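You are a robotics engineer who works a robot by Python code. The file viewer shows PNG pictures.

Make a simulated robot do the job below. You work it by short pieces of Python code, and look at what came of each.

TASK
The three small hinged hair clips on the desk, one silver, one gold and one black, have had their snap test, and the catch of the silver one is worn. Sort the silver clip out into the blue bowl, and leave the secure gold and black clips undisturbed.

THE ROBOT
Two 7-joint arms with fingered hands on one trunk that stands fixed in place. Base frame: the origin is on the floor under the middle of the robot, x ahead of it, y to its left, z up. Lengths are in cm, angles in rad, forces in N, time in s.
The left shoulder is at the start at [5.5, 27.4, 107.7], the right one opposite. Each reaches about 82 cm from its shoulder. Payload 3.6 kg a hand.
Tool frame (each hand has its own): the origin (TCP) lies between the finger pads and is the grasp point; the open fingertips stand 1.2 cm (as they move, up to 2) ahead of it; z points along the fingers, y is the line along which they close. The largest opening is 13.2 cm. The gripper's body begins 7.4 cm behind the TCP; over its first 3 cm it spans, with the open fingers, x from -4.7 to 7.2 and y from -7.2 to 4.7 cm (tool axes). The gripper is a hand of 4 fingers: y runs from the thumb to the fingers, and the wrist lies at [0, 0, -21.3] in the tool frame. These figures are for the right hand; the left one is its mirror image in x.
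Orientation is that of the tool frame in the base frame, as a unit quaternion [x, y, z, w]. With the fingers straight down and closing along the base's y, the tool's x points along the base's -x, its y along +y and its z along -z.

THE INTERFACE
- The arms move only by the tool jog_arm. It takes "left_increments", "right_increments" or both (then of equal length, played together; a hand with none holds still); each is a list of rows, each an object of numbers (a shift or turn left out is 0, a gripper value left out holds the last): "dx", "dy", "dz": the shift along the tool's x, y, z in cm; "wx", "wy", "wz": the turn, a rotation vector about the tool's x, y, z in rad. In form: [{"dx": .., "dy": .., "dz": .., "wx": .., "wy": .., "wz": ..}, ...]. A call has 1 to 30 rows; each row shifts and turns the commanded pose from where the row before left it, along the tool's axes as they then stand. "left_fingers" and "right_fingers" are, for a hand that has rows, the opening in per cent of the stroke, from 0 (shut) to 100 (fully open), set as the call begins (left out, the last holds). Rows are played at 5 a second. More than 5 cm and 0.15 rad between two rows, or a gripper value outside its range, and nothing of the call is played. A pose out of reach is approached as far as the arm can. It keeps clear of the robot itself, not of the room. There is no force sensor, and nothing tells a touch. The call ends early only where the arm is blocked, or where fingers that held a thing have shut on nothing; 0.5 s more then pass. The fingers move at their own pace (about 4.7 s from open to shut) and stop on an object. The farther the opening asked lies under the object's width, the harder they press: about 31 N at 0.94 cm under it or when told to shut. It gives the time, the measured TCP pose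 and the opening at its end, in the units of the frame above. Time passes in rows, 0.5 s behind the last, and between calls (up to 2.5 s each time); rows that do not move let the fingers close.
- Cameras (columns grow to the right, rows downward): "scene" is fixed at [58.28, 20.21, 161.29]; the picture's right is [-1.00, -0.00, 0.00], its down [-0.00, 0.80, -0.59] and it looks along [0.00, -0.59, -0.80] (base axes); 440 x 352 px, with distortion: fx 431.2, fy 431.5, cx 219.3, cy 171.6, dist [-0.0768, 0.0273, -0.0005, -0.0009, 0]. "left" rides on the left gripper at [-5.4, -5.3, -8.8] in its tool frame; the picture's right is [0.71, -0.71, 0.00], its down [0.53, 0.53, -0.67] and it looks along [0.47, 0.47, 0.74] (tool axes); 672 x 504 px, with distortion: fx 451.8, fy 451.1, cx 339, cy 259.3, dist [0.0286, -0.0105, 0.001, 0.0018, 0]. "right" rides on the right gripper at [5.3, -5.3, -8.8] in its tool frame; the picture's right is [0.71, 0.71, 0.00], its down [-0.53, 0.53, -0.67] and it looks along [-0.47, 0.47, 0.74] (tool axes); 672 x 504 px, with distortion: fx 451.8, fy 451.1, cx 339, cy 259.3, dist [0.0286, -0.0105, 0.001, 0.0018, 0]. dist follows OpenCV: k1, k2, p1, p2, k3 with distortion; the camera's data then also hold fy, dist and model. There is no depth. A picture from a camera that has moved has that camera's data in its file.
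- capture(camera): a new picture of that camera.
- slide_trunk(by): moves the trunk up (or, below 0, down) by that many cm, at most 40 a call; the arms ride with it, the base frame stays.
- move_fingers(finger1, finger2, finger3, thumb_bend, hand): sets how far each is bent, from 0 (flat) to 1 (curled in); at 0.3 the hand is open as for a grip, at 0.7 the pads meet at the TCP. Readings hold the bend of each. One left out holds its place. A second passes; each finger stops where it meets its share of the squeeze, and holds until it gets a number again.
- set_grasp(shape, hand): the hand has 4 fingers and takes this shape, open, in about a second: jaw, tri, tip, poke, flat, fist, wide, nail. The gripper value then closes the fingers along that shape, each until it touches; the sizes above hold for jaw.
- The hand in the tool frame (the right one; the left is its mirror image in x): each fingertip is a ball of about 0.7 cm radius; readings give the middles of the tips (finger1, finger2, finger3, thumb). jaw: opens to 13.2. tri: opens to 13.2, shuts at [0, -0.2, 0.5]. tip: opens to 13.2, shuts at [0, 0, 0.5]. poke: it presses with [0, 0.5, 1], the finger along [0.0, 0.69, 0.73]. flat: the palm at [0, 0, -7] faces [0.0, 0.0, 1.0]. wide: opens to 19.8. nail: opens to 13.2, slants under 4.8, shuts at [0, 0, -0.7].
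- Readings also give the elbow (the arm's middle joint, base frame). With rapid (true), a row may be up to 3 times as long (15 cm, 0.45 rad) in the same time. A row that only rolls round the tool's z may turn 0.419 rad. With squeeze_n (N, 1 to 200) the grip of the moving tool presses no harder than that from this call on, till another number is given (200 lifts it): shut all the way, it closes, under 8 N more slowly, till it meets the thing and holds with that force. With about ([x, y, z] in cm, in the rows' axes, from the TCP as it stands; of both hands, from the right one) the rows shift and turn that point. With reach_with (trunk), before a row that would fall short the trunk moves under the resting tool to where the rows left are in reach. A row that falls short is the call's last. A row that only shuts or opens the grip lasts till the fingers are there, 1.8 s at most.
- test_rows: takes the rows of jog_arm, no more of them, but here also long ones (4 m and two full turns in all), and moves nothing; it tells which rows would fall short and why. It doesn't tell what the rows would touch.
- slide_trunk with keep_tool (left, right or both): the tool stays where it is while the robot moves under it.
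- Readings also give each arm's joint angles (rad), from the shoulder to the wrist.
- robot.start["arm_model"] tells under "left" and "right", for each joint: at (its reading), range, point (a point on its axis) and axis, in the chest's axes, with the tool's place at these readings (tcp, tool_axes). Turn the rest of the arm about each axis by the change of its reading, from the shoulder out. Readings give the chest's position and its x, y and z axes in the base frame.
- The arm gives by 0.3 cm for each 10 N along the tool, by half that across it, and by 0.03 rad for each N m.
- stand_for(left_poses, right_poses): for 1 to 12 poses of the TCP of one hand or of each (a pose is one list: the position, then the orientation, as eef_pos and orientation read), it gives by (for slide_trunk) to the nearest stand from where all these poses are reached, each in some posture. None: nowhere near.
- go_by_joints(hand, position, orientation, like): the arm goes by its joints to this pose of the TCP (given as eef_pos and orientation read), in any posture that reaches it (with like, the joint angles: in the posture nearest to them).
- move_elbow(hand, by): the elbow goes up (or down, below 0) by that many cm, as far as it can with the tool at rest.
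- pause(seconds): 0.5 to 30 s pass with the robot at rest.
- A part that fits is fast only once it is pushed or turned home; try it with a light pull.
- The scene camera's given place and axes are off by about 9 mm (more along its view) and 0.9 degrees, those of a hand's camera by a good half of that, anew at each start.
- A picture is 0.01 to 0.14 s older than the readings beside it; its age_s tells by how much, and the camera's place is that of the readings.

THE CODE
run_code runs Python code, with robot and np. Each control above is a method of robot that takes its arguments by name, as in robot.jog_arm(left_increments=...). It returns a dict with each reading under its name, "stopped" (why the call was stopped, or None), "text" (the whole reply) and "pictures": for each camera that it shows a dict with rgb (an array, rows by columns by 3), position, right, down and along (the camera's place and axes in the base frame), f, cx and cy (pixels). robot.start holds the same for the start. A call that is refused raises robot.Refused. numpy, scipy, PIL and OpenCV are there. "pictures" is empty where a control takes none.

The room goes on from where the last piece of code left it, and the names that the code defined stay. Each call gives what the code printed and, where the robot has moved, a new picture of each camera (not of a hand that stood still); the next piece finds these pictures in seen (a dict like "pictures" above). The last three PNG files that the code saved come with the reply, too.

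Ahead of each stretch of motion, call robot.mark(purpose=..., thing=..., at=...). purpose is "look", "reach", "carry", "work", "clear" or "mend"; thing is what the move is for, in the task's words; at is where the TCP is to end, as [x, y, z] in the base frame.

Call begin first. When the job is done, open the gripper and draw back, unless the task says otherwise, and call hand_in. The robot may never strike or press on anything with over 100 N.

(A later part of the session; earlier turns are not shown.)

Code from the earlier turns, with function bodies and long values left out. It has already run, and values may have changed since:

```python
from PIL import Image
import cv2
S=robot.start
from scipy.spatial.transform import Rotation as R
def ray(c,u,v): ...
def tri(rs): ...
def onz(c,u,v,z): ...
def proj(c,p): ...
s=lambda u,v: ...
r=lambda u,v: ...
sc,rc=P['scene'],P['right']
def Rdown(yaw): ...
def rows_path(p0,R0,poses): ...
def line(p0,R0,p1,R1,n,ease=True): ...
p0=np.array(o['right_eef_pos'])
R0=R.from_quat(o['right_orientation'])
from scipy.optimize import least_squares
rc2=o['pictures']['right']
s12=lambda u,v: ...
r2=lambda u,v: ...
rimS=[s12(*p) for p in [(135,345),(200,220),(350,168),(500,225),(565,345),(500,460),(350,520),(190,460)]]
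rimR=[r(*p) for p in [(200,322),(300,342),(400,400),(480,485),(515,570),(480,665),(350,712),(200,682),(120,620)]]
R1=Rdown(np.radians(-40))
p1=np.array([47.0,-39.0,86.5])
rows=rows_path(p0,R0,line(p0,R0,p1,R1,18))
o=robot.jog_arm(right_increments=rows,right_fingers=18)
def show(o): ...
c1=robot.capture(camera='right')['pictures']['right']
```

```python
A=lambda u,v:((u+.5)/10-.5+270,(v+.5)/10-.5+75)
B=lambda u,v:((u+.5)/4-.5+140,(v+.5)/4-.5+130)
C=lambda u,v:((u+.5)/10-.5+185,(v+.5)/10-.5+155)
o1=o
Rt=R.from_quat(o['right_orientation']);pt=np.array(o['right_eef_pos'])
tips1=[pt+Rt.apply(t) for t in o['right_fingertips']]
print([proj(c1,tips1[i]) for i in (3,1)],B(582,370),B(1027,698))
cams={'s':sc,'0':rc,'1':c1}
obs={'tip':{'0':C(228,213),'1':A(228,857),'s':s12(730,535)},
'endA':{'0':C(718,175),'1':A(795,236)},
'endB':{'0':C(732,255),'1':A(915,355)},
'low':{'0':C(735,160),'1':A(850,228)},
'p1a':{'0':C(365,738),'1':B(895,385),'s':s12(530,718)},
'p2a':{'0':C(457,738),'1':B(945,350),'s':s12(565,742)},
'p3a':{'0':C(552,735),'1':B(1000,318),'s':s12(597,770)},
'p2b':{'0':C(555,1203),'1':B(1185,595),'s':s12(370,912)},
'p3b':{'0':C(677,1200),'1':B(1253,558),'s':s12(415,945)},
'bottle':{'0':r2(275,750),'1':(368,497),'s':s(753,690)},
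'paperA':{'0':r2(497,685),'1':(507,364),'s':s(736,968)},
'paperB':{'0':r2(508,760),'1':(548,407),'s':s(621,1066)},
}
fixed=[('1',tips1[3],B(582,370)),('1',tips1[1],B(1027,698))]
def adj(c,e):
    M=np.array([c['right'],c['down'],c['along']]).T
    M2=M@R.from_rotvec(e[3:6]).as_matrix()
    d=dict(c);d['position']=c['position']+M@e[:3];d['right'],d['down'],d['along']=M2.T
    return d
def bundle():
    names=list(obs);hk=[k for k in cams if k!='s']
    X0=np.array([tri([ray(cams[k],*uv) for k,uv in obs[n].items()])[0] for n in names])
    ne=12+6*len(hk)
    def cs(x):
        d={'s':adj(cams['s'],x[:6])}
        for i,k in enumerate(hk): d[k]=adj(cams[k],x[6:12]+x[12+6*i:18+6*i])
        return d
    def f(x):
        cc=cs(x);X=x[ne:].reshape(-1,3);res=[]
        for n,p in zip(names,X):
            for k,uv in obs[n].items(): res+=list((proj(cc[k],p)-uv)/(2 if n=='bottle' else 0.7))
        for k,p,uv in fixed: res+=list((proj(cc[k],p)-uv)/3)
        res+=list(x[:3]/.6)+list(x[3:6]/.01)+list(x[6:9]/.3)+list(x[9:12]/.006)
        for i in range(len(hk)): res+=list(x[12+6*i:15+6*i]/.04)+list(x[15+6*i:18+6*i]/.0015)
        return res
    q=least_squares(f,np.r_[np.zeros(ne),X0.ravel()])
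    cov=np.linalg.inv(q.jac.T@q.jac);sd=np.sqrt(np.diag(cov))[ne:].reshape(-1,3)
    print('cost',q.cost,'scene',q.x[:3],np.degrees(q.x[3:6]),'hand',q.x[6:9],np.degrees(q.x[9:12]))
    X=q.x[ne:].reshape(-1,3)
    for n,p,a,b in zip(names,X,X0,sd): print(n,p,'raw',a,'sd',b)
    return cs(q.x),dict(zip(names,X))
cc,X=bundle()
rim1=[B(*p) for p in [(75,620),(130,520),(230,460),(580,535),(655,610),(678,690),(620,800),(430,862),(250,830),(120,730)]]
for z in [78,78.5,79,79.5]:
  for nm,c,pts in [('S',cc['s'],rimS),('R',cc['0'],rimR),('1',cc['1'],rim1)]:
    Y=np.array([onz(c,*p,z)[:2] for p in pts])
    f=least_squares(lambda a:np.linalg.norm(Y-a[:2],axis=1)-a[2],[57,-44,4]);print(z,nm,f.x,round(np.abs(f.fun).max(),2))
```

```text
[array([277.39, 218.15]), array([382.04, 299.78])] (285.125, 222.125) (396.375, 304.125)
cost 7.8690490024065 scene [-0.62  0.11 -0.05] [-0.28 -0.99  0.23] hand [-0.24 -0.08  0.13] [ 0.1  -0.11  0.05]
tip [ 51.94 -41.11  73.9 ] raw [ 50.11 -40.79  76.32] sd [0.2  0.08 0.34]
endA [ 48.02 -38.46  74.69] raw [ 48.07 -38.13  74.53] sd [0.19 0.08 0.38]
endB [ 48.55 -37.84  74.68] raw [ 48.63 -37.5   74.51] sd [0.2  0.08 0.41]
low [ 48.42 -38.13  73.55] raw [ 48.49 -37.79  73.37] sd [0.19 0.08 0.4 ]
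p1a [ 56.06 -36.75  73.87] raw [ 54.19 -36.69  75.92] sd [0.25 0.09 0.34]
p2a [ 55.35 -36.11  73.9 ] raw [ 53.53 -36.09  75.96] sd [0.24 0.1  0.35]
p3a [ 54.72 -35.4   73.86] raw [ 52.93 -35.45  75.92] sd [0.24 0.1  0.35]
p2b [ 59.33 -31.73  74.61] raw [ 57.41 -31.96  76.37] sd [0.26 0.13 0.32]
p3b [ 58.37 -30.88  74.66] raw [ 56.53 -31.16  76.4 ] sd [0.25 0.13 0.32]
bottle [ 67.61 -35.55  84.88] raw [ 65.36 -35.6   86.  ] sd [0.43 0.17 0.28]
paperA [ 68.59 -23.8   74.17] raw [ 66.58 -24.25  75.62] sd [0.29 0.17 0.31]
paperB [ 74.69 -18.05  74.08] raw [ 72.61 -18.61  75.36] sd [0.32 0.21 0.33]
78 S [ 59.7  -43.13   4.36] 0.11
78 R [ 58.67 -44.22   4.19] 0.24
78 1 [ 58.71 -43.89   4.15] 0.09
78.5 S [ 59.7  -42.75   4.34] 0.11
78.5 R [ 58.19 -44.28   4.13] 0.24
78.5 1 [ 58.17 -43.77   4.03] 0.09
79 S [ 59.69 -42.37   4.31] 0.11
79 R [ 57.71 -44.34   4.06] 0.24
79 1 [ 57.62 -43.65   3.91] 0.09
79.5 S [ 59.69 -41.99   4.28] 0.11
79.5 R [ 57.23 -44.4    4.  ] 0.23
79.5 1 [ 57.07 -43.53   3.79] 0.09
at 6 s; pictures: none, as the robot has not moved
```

```python
sc1=robot.capture(camera='scene')['pictures']['scene']
def wt(o,h): return [np.array(o[h+'_eef_pos'])+R.from_quat(o[h+'_orientation']).apply(t) for t in o[h+'_fingertips']]
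tiles=[];tl=[]
for c,oo,h in [(sc,S,'right'),(sc,S,'left'),(sc1,o1,'right')]:
    row=[]
    for p in wt(oo,h):
        u,v=proj(cc['s'],p);u0,v0=int(round(u))-12,int(round(v))-12
        t=np.array(Image.fromarray(c['rgb']).crop((u0,v0,u0+25,v0+25)).resize((350,350),Image.BICUBIC)).astype(float)
        t=np.clip(t*1.8,0,255).astype(np.uint8)
        cv2.circle(t,(int((u-u0+.5)*14),int((v-v0+.5)*14)),3,(255,0,0),-1)
        u2,v2=proj(sc,p);cv2.circle(t,(int((u2-u0+.5)*14),int((v2-v0+.5)*14)),3,(255,255,0),-1)
        row.append(t);tl.append((p,u0,v0))
    tiles.append(np.hstack(row))
Image.fromarray(np.vstack(tiles)).save('a.png')
Image.fromarray(c1['rgb']).resize((1680,1260),Image.BICUBIC).save('b.png')
```

```text
at 6 s; pictures: a.png, b.png
```

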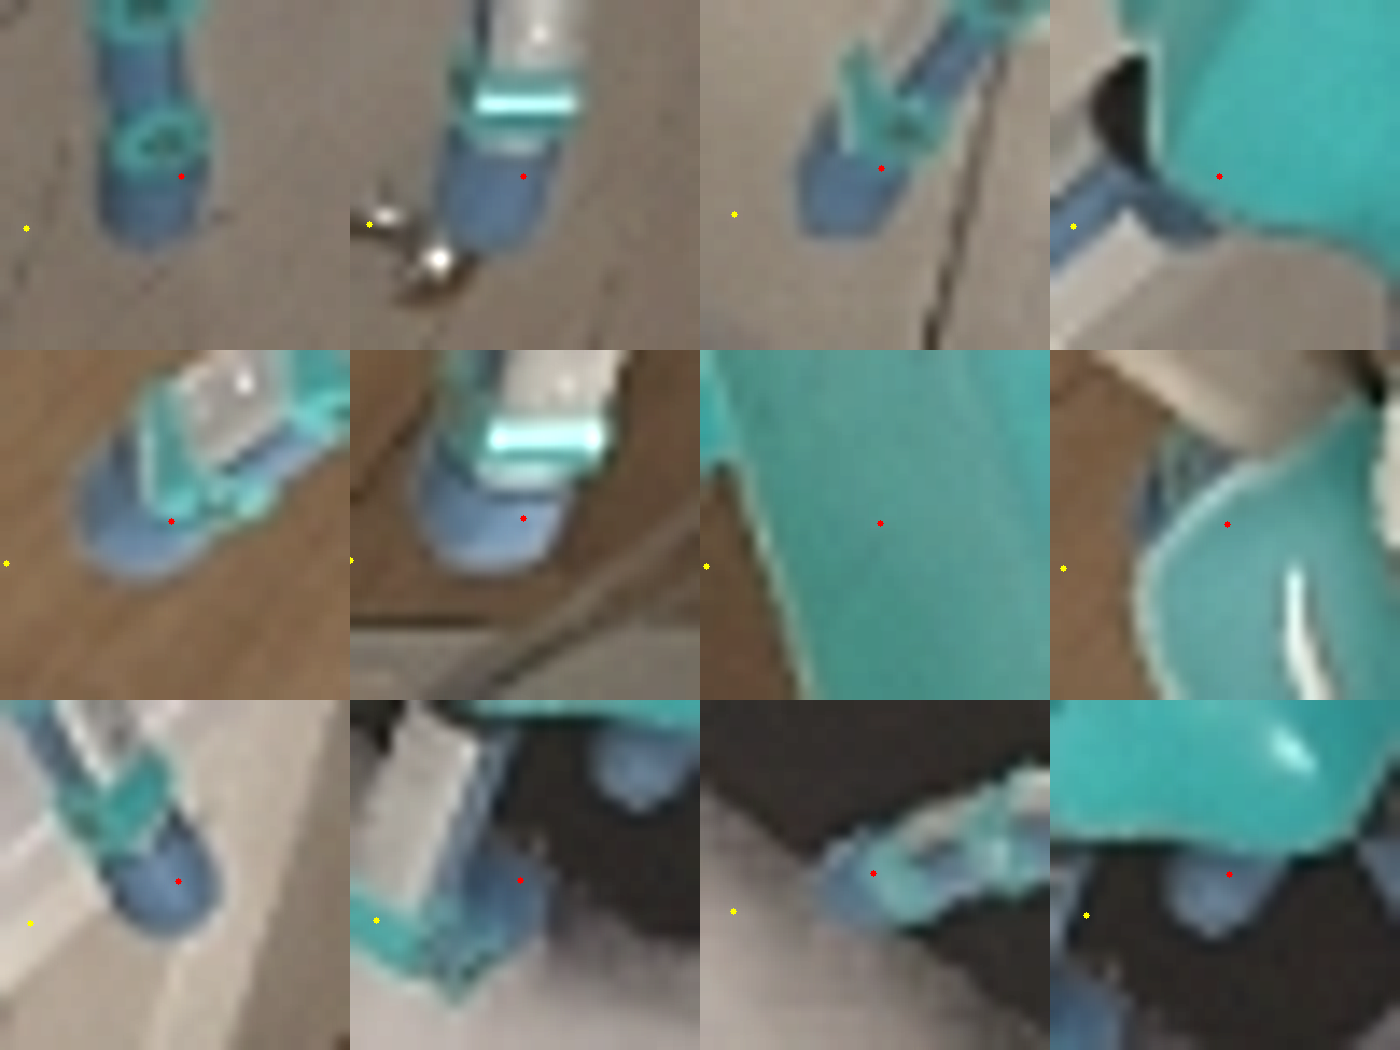

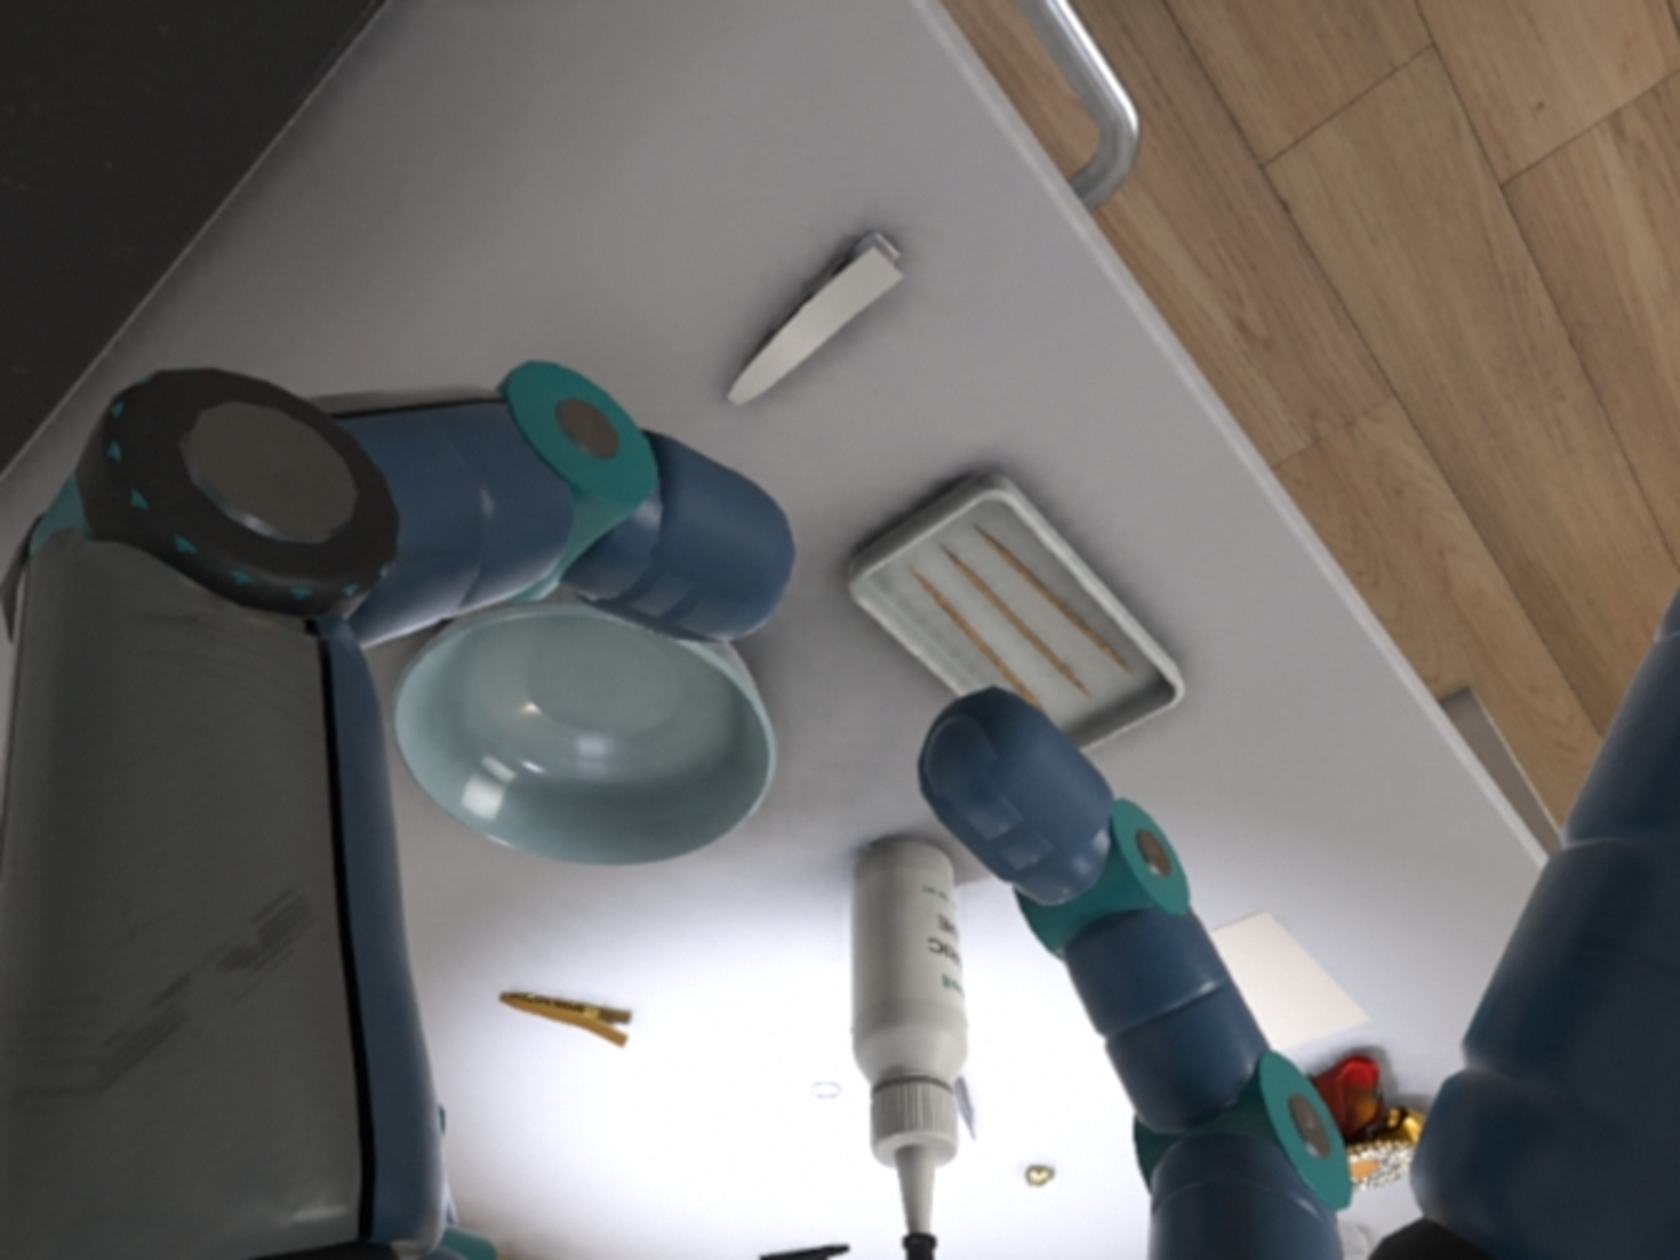

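```python
def T(i,u,v):
    p,u0,v0=tl[i];return ('s',p,((u%350)/14-.5+u0,(v%350)/14-.5+v0))
fixed=fixed[:2]+[T(0,150,200),T(1,490,200),T(2,845,192),T(4,140,518),T(5,487,512),T(8,167,888),T(9,502,893),T(10,860,885),T(11,1213,890)]
D=lambda u,v:((u+.5)/2.5-.5,(v+.5)/2.5-.5)
obs['ring']={'1':D(826,1090),'s':s(537,776)}
obs['heart']={'1':D(1040,1175),'s':s(411,910)}
obs['goldtip']={'1':D(502,997),'s':s(649,625)}
obs['blackend']={'1':D(847,1248),'s':s(291,806)}
obs.pop('p2b');obs.pop('p3b')
cc,X=bundle()
for z in [77,77.5,78,78.5]:
  for nm,c,pts in [('S',cc['s'],rimS),('R',cc['0'],rimR),('1',cc['1'],rim1)]:
    Y=np.array([onz(c,*p,z)[:2] for p in pts])
    f=least_squares(lambda a:np.linalg.norm(Y-a[:2],axis=1)-a[2],[57,-44,4]);print(z,nm,f.x,round(np.abs(f.fun).max(),2))
e=(X['endA']+X['endB'])/2;d=X['tip']-e;print(np.degrees(np.arctan2(d[1],d[0])),(X['tip']+e)/2)
print('edge',[onz(cc['1'],*D(*p),74) for p in [(940,0),(1270,465),(1550,860)]])
```

```text
cost 8.492131791201274 scene [-0.39  0.11 -0.43] [-0.2  -1.02  0.27] hand [-0.26 -0.07  0.08] [ 0.13 -0.04  0.06]
tip [ 51.81 -41.1   74.07] raw [ 50.11 -40.79  76.32] sd [0.16 0.08 0.27]
endA [ 47.97 -38.45  74.72] raw [ 48.07 -38.13  74.53] sd [0.18 0.08 0.37]
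endB [ 48.51 -37.83  74.71] raw [ 48.63 -37.5   74.51] sd [0.19 0.08 0.4 ]
low [ 48.38 -38.12  73.58] raw [ 48.49 -37.79  73.37] sd [0.18 0.08 0.39]
p1a [ 55.9  -36.77  74.05] raw [ 54.19 -36.69  75.92] sd [0.19 0.09 0.27]
p2a [ 55.19 -36.13  74.08] raw [ 53.53 -36.09  75.96] sd [0.18 0.09 0.27]
p3a [ 54.56 -35.43  74.05] raw [ 52.93 -35.45  75.92] sd [0.18 0.09 0.27]
bottle [ 67.46 -35.57  84.95] raw [ 65.36 -35.6   86.  ] sd [0.4  0.16 0.26]
paperA [ 68.44 -23.83  74.27] raw [ 66.58 -24.25  75.62] sd [0.24 0.16 0.27]
paperB [ 74.57 -18.07  74.15] raw [ 72.61 -18.61  75.36] sd [0.27 0.19 0.29]
ring [ 81.42 -36.91  74.22] raw [ 78.76 -36.64  75.66] sd [0.33 0.18 0.3 ]
heart [ 87.52 -27.38  74.46] raw [ 84.93 -27.54  75.66] sd [0.35 0.21 0.33]
goldtip [ 75.55 -48.55  74.31] raw [ 72.82 -47.56  76.14] sd [0.33 0.19 0.3 ]
blackend [ 96.26 -34.81  74.34] raw [ 93.25 -34.59  75.57] sd [0.42 0.24 0.36]
77 S [ 59.55 -44.1    4.44] 0.12
77 R [ 59.62 -44.09   4.32] 0.25
77 1 [ 59.8  -44.13   4.39] 0.1
77.5 S [ 59.54 -43.71   4.41] 0.12
77.5 R [ 59.14 -44.15   4.26] 0.25
77.5 1 [ 59.25 -44.01   4.27] 0.1
78 S [ 59.54 -43.33   4.39] 0.12
78 R [ 58.65 -44.21   4.19] 0.25
78 1 [ 58.7  -43.89   4.15] 0.09
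78.5 S [ 59.53 -42.95   4.36] 0.12
78.5 R [ 58.17 -44.27   4.13] 0.24
78.5 1 [ 58.16 -43.77   4.03] 0.09
-39.64580113668616 [ 50.03 -39.62  74.39]
edge [array([ 44.02, -37.73,  74.  ]), array([ 52.47, -29.14,  74.  ]), array([ 65.49, -16.1 ,  74.  ])]
at 6 s; pictures: none, as the robot has not moved
```

```python
print('handle',tri([ray(cc['s'],*s(1080,900)),ray(cc['0'],*r2(620,342)),ray(cc['1'],*D(1125,140))]))
Rg=Rdown(np.radians(-39.6))*R.from_rotvec([0,-np.radians(21),0])
ball=np.array([0.07,-0.03,-0.6])
def tcp_for(b,Rr=None):
    Rr=Rg if Rr is None else Rr
    return np.array(b)-Rr.apply(ball)
pc=np.array(o1['right_eef_pos']);Rc=R.from_quat(o1['right_orientation'])
p2=tcp_for([49.7,-39.35,77.3]);p3=tcp_for([49.7,-39.35,74.6])
path=line(pc,Rc,p2,Rg,10)
print(robot.test_rows(right_increments=rows_path(pc,Rc,path+[(p3,Rg)]))['text'])
print(robot.test_rows(right_increments=rows_path(pc,Rc,path+[(p3,Rg),(p3+[0,0,6],Rg),([59.6,-44.1,80],Rdown(np.radians(-39.6))),([59.6,-44.1,75.5],Rdown(np.radians(-39.6)))]))['text'])
print(p2,p3)
```

```text
handle (array([ 48.1 , -32.29,  66.98]), [np.float64(0.01774785292054139), np.float64(0.05222177508984275), np.float64(0.06813755084118174)])
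every row is in reach
right fingertips at the last pose, as now bent (base frame): [[42.9, -33.6, 71.3], [51.0, -38.0, 74.6], [56.6, -45.0, 78.3], [48.6, -40.9, 74.5]]
every row is in reach
right fingertips at the last pose, as now bent (base frame): [[52.3, -38.0, 76.3], [60.8, -42.7, 76.2], [67.1, -50.2, 76.4], [58.4, -45.6, 76.1]]
[ 49.94 -39.51  76.76] [ 49.94 -39.51  74.06]
at 6 s; pictures: scene
```

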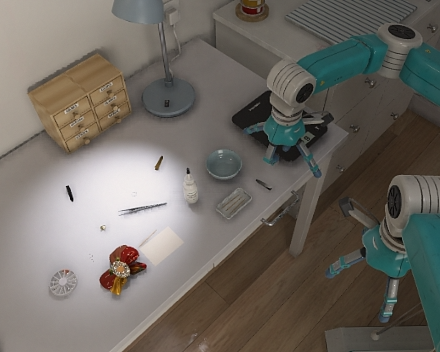

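```python
robot.mark(purpose="reach",thing="silver hair clip",at=p2.tolist())
o=o2=robot.jog_arm(right_increments=rows_path(pc,Rc,path))
show(o);print(p2,Rg.as_quat(),wt(o,'right'))
c2=robot.capture(camera='right')['pictures']['right']
Image.fromarray(c2['rgb']).resize((1680,1260),Image.BICUBIC).save('b.png')
```

```text
{'stopped': None, 'time': 8.1, 'right_eef_pos': [50.1, -39.61, 76.69], 'right_orientation': [0.334, 0.924, -0.063, 0.172], 'right_opening': 2.27, 'right_shape': 'nail', 'right_bend': [0.06, 0.69, 0.06, 0.56], 'right_fingertips': [[9.58, 0.07, -0.93], [0.05, 1.76, -0.65], [-9.6, -0.05, -0.79], [0.1, -1.83, -0.55]], 'right_joint angles': [0.73, 1.091, -0.667, 1.864, -2.26, 1.614, 3.012], 'right_elbow': [21.61, -52.85, 95.11], "right joints allow a turn about the tool's z of": [0.524, -6.283], 'chest position': [1.66, -0.06, 105.1]}
[ 49.94 -39.51  76.76] [ 0.33  0.93 -0.06  0.17] [array([ 43.02, -33.63,  74.11]), array([ 51.01, -38.08,  77.28]), array([ 56.74, -45.19,  80.89]), array([ 48.71, -40.83,  77.17])]
at 8 s; pictures: scene, right, b.png
```

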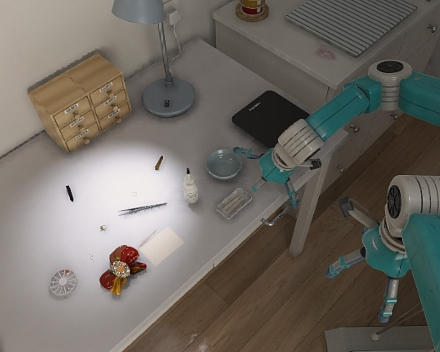

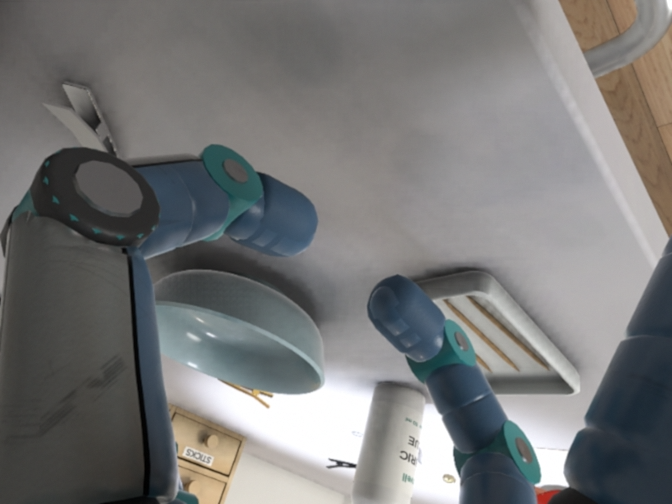

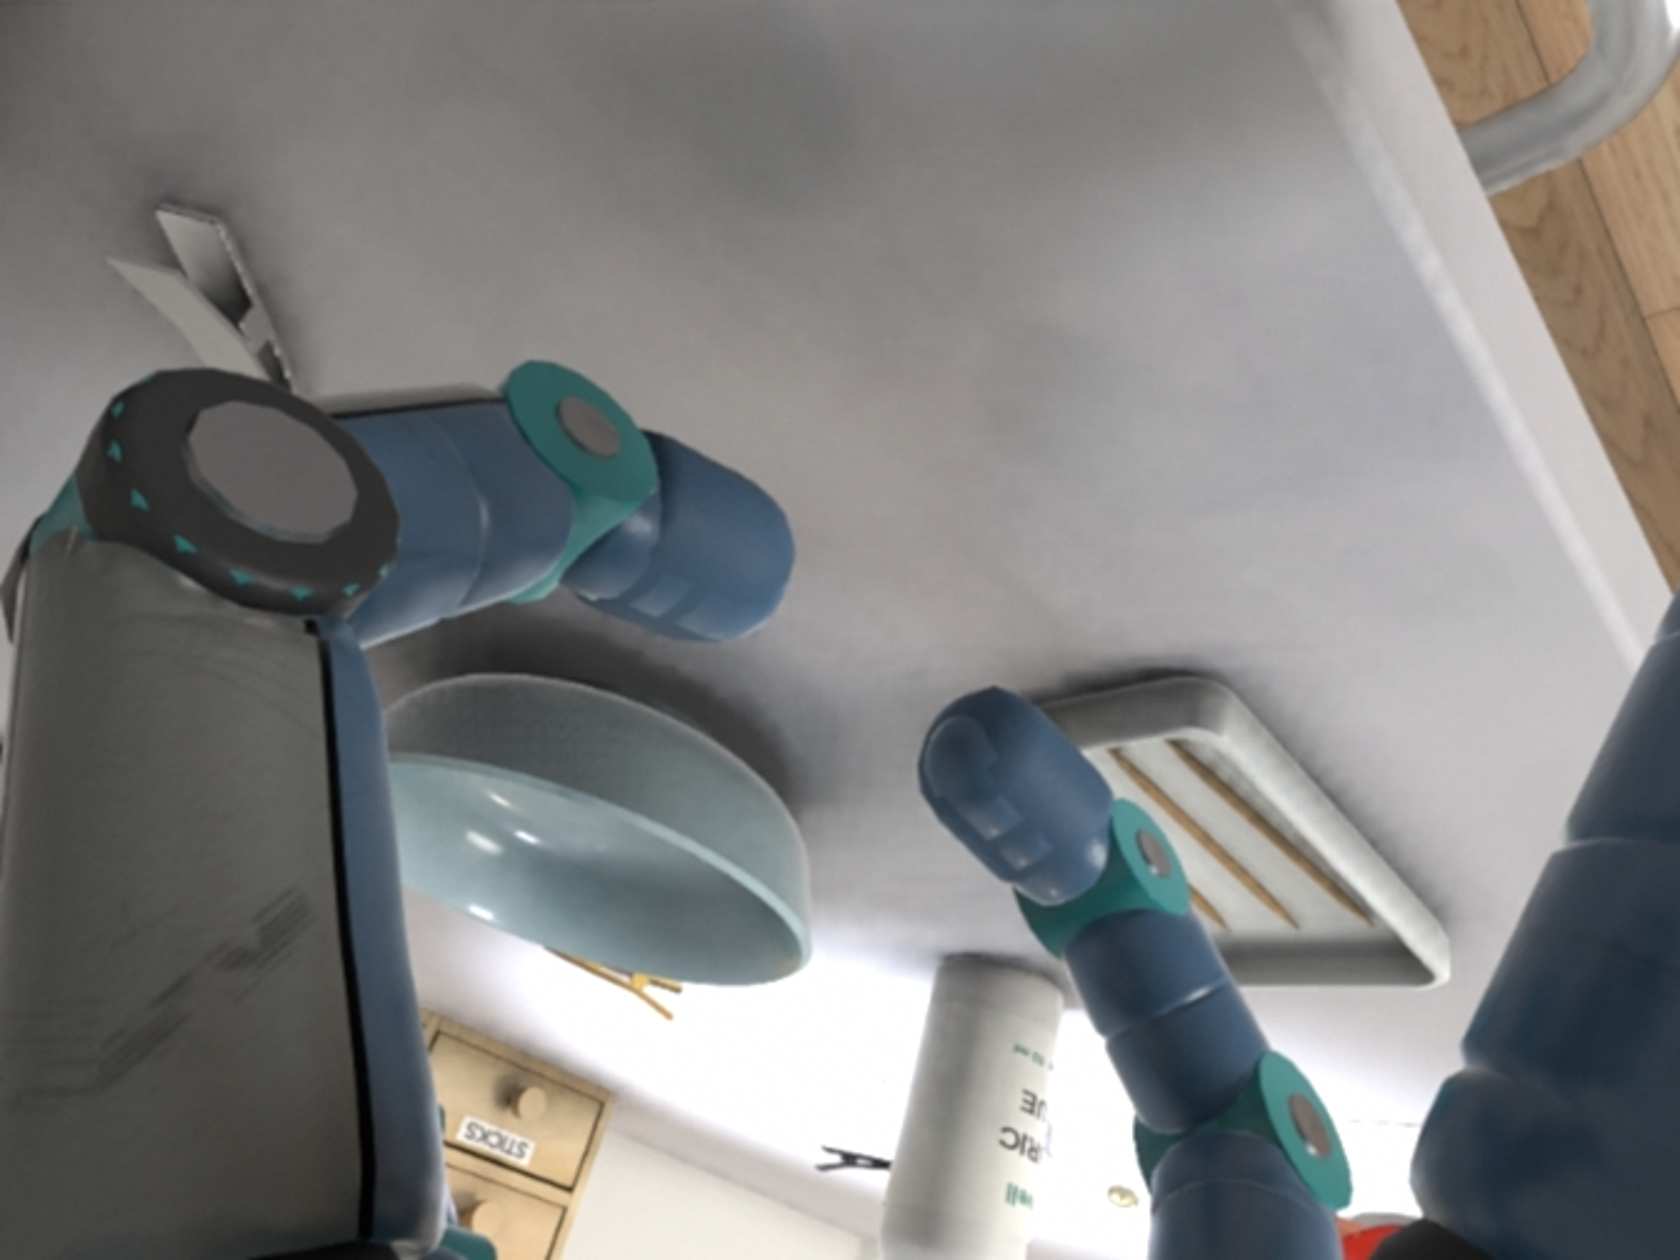

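```python
print(o['text'])
cams['2']=c2
obs['p2a']['2']=D(1108,747);obs['p3a']['2']=D(1165,737)
obs['p2a'].pop('2');obs['p3a'].pop('2')
obs['p2b']={'1':B(1185,595),'2':D(1298,928)}
obs['p3b']={'1':B(1253,558),'2':D(1372,925)}
obs['heart']['2']=D(1122,1195)
obs['goldend']={'1':D(626,1043),'2':D(673,1017)}
obs['goldlow']={'1':D(631,1016),'2':D(682,988)}
obs['trayC']={'1':B(1335,590),'2':D(1449,980),'0':C(760,1295)}
cc,X=bundle()
for n in ['tip','endA','endB','low']: print(n,proj(cc['2'],X[n]))
print('low',onz(cc['2'],*D(157,208),73.9),onz(cc['2'],*D(220,218),73.9),onz(cc['2'],*D(290,385),73.9))
print('top',onz(cc['2'],*D(107,258),74.9),onz(cc['2'],*D(180,270),74.9))
sc2=robot.capture(camera='scene')['pictures']['scene']
a=[np.array(Image.fromarray(c['rgb']).crop((180,90,340,240)).resize((960,900),Image.BICUBIC)) for c in (sc,sc2)]
Image.fromarray(np.clip(np.hstack(a)*1.5,0,255).astype(np.uint8)).save('a.png')
im=c2['rgb'].copy()
for t in np.linspace(0,6.28,40):
    u,v=proj(cc['2'],[59.6+4.4*np.cos(t),-44.1+4.4*np.sin(t),77.1]);cv2.circle(im,(int(u),int(v)),1,(255,0,0),-1)
Image.fromarray(im).resize((1344,1008),Image.BICUBIC).save('b.png')
```

```text
time: 8.1
left_eef_pos: [34.81, -6.97, 96.44]
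left_orientation: [0.0, 1.0, 0.0, -0.001]
left_opening: 13.17
left_shape: jaw
left_bend: [0.3, 0.3, 0.3, 0.3]
left_fingertips: [[-7.3, -0.03, 0.52], [0.0, 7.28, 0.58], [7.32, 0.02, 0.51], [-0.04, -7.31, 0.47]]
left_joint angles: [2.121, 0.368, -1.447, 1.592, -1.1, 1.403, 0.04]
left_elbow: [33.17, 21.66, 121.31]
right_eef_pos: [50.1, -39.61, 76.69]
right_orientation: [0.334, 0.924, -0.063, 0.172]
right_opening: 2.27
right_shape: nail
right_bend: [0.06, 0.69, 0.06, 0.56]
right_fingertips: [[9.58, 0.07, -0.93], [0.05, 1.76, -0.65], [-9.6, -0.05, -0.79], [0.1, -1.83, -0.55]]
right_joint angles: [0.73, 1.091, -0.667, 1.864, -2.26, 1.614, 3.012]
right_elbow: [21.61, -52.85, 95.11]
right joints allow a turn about the tool's z of: [0.524, -6.283]
trunk travel left (down, up): [-32.7, 34.9]
chest position: [1.66, -0.06, 105.1]
chest axes: [[0.997, 0.0, -0.0779], [0.0, 1.0, 0.0001], [0.0779, -0.0001, 0.997]]
cost 10.799402682691241 scene [-0.4   0.07 -0.46] [-0.19 -1.02  0.38] hand [-0.21 -0.05  0.06] [ 0.12 -0.13  0.15]
tip [ 51.8  -41.13  74.08] raw [ 50.11 -40.79  76.32] sd [0.15 0.07 0.24]
endA [ 47.96 -38.47  74.74] raw [ 48.07 -38.13  74.53] sd [0.17 0.08 0.35]
endB [ 48.5  -37.85  74.73] raw [ 48.63 -37.5   74.51] sd [0.19 0.08 0.38]
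low [ 48.36 -38.14  73.6 ] raw [ 48.49 -37.79  73.37] sd [0.18 0.08 0.37]
p1a [ 55.91 -36.81  74.06] raw [ 54.19 -36.69  75.92] sd [0.18 0.09 0.24]
p2a [ 55.19 -36.16  74.09] raw [ 53.53 -36.09  75.96] sd [0.17 0.09 0.24]
p3a [ 54.57 -35.46  74.05] raw [ 52.93 -35.45  75.92] sd [0.17 0.09 0.24]
bottle [ 67.47 -35.63  84.96] raw [ 65.36 -35.6   86.  ] sd [0.39 0.15 0.23]
paperA [ 68.48 -23.9   74.27] raw [ 66.58 -24.25  75.62] sd [0.22 0.15 0.22]
paperB [ 74.63 -18.15  74.15] raw [ 72.61 -18.61  75.36] sd [0.24 0.18 0.24]
ring [ 81.45 -37.02  74.21] raw [ 78.76 -36.64  75.66] sd [0.3  0.16 0.24]
heart [ 87.58 -27.5   74.44] raw [ 85.09 -27.67  75.26] sd [0.29 0.18 0.24]
goldtip [ 75.56 -48.66  74.3 ] raw [ 72.82 -47.56  76.14] sd [0.3  0.16 0.24]
blackend [ 96.32 -34.97  74.32] raw [ 93.25 -34.59  75.57] sd [0.37 0.21 0.28]
p2b [ 59.55 -31.65  74.38] raw [ 59.83 -31.25  74.26] sd [0.19 0.11 0.15]
p3b [ 58.66 -30.76  74.37] raw [ 58.93 -30.34  74.25] sd [0.19 0.11 0.15]
goldend [ 76.94 -44.38  75.07] raw [ 77.36 -44.09  75.05] sd [0.34 0.14 0.19]
goldlow [ 76.58 -44.33  74.24] raw [ 77.   -44.04  74.2 ] sd [0.34 0.14 0.19]
trayC [ 58.63 -29.55  74.98] raw [ 58.7  -29.18  74.96] sd [0.18 0.12 0.15]
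tip [315.45 205.2 ]
endA [417.91 149.59]
endB [438.53 171.03]
low [434.84 133.29]
low [ 49.27 -48.8   73.9 ] [ 49.2  -47.98  73.9 ] [ 51.88 -48.19  73.9 ]
top [ 49.18 -48.73  74.9 ] [ 49.1  -47.82  74.9 ]
at 8 s; pictures: a.png, b.png
```

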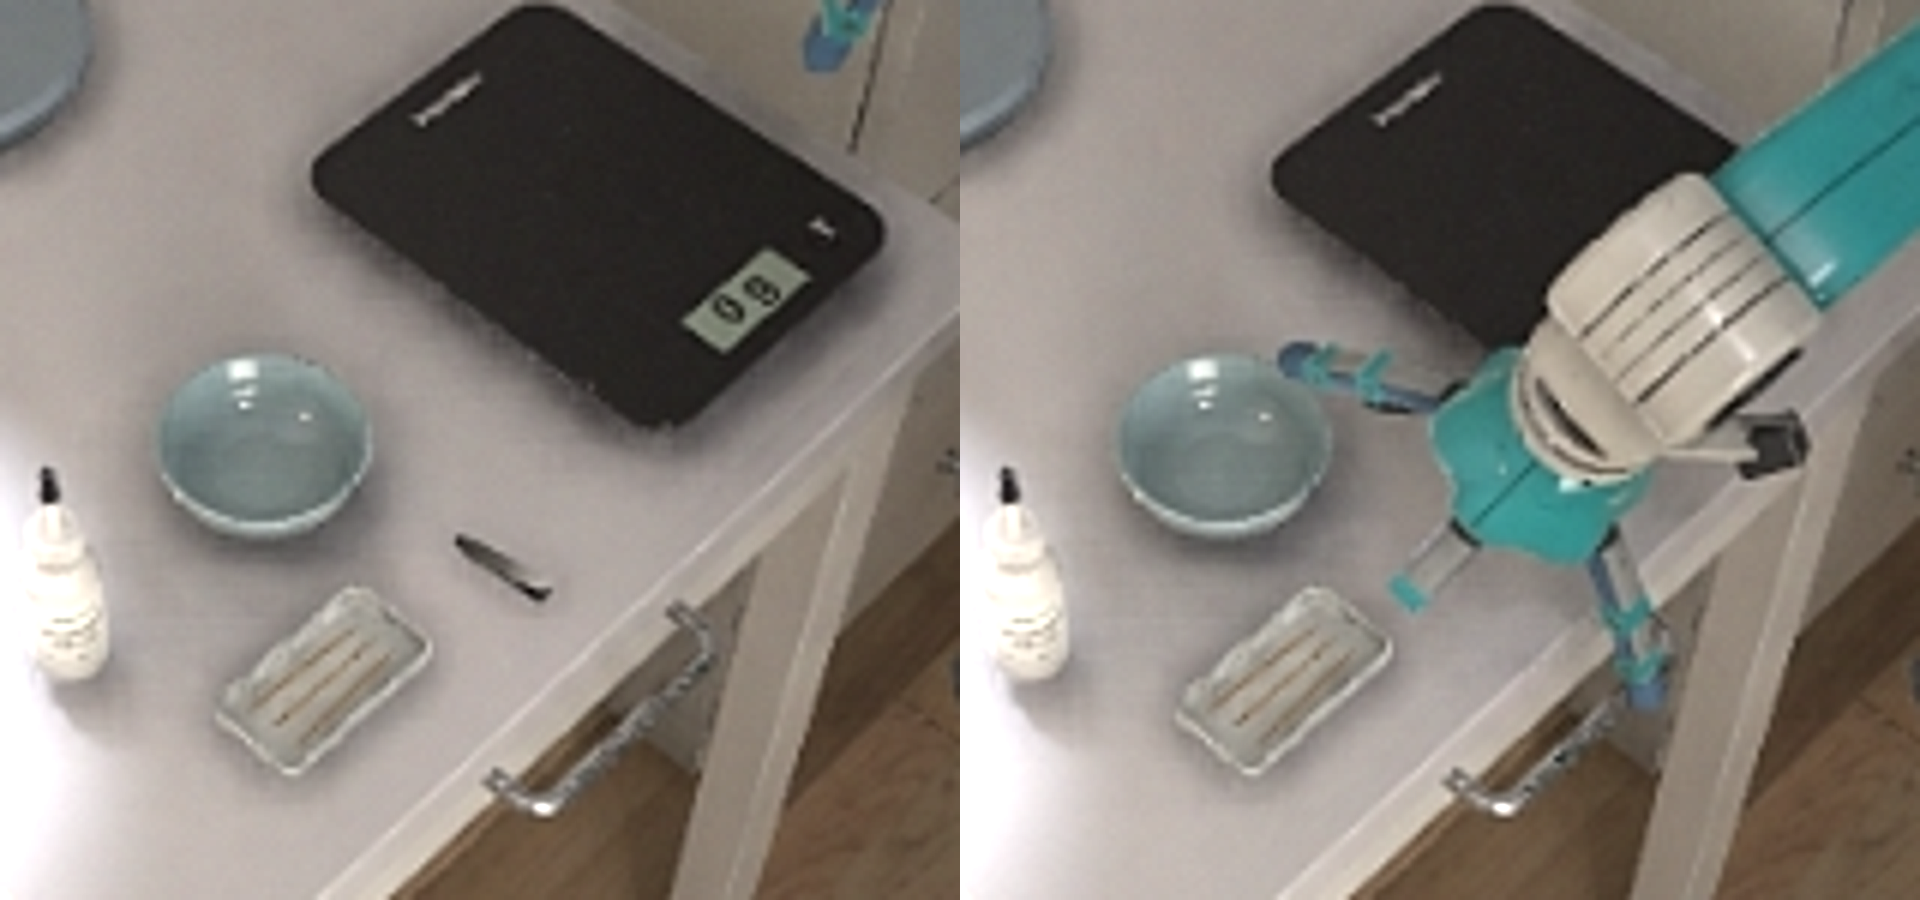

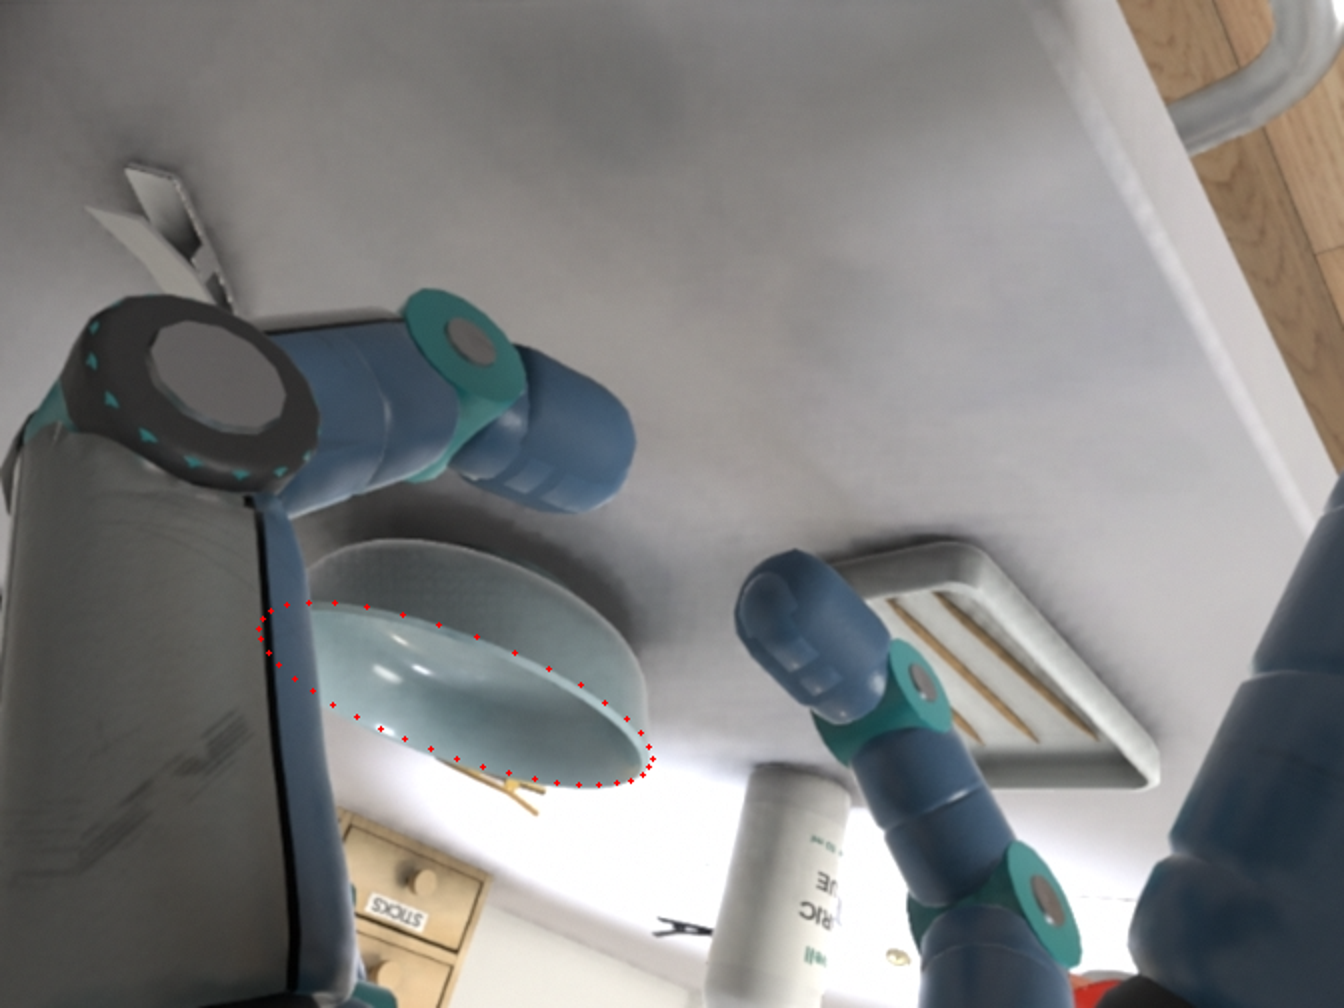

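```python
F=lambda u,v:((u+.5)/6-.5+180,(v+.5)/6-.5+90)
for z in [74.5,75,75.5,76,76.5]:
    n=np.array([.707,.707,0])
    a=[onz(cc['s'],*F(*p),z) for p in [(325,197),(635,418)]]
    b=[onz(cc['0'],*r2(*p),z) for p in [(200,165),(400,165)]]
    c=[onz(cc['1'],*D(*p),z) for p in [(0,470),(390,0)]]
    print(z,[round(p@n,2) for p in a+b+c])
print([onz(cc['s'],*F(*p),75.5) for p in [(300,180),(660,440),(895,235),(540,-10)]])
print('img corners',[onz(cc['2'],*p,73.9) for p in [(0,0),(0,100),(0,200)]])
# finger joints in the tool frame
Rt=R.from_quat(o2['right_orientation']);pt=np.array(o2['right_eef_pos'])
def ontool(uv,x):
    oo,d=ray(cc['2'],*uv);oo=Rt.inv().apply(oo-pt);d=Rt.inv().apply(d);return oo+d*(x-oo[0])/d[0]
for nm,uv in [('thumb dip',(588,425)),('thumb pip',(272,468)),('f2 dip',(1153,852)),('f2 pip',(1308,1122))]:
    print(nm,ontool(D(*uv),0.9),ontool(D(*uv),1.1))
for nm,uv in [('thumb dip rim',(530,362)),('thumb dip rim',(655,470)),('pip rim',(200,370)),('pip rim',(398,520))]:
    print(nm,ontool(D(*uv),0.9))
Image.fromarray(c2['rgb']).crop((20,60,160,180)).resize((1260,1080),Image.BICUBIC).save('a.png')
```

```text
74.5 [np.float64(-2.24), np.float64(-2.36), np.float64(-1.09), np.float64(-1.1), np.float64(-1.58), np.float64(-1.48)]
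75 [np.float64(-1.91), np.float64(-2.03), np.float64(-1.27), np.float64(-1.29), np.float64(-1.55), np.float64(-1.45)]
75.5 [np.float64(-1.57), np.float64(-1.69), np.float64(-1.46), np.float64(-1.47), np.float64(-1.51), np.float64(-1.41)]
76 [np.float64(-1.24), np.float64(-1.36), np.float64(-1.65), np.float64(-1.66), np.float64(-1.47), np.float64(-1.38)]
76.5 [np.float64(-0.9), np.float64(-1.02), np.float64(-1.83), np.float64(-1.84), np.float64(-1.44), np.float64(-1.35)]
[array([ 57.91, -60.07,  75.5 ]), array([ 42.97, -45.14,  75.5 ]), array([ 31.43, -56.54,  75.5 ]), array([ 46.23, -72.44,  75.5 ])]
img corners [array([ 47.03, -49.33,  73.9 ]), array([ 50.61, -51.64,  73.9 ]), array([ 57.11, -55.83,  73.9 ])]
thumb dip [ 0.9  -3.78 -1.44] [ 1.1  -3.86 -1.77]
thumb pip [ 0.9  -5.31 -3.68] [ 1.1  -5.32 -3.91]
f2 dip [ 0.9   3.3  -1.45] [ 1.1   2.9  -1.78]
f2 pip [ 0.9   5.   -3.67] [ 1.1   4.53 -3.9 ]
thumb dip rim [ 0.9  -4.34 -1.23]
thumb dip rim [ 0.9  -3.17 -1.38]
pip rim [ 0.9  -5.83 -3.34]
pip rim [ 0.9  -4.65 -3.49]
at 8 s; pictures: a.png
```

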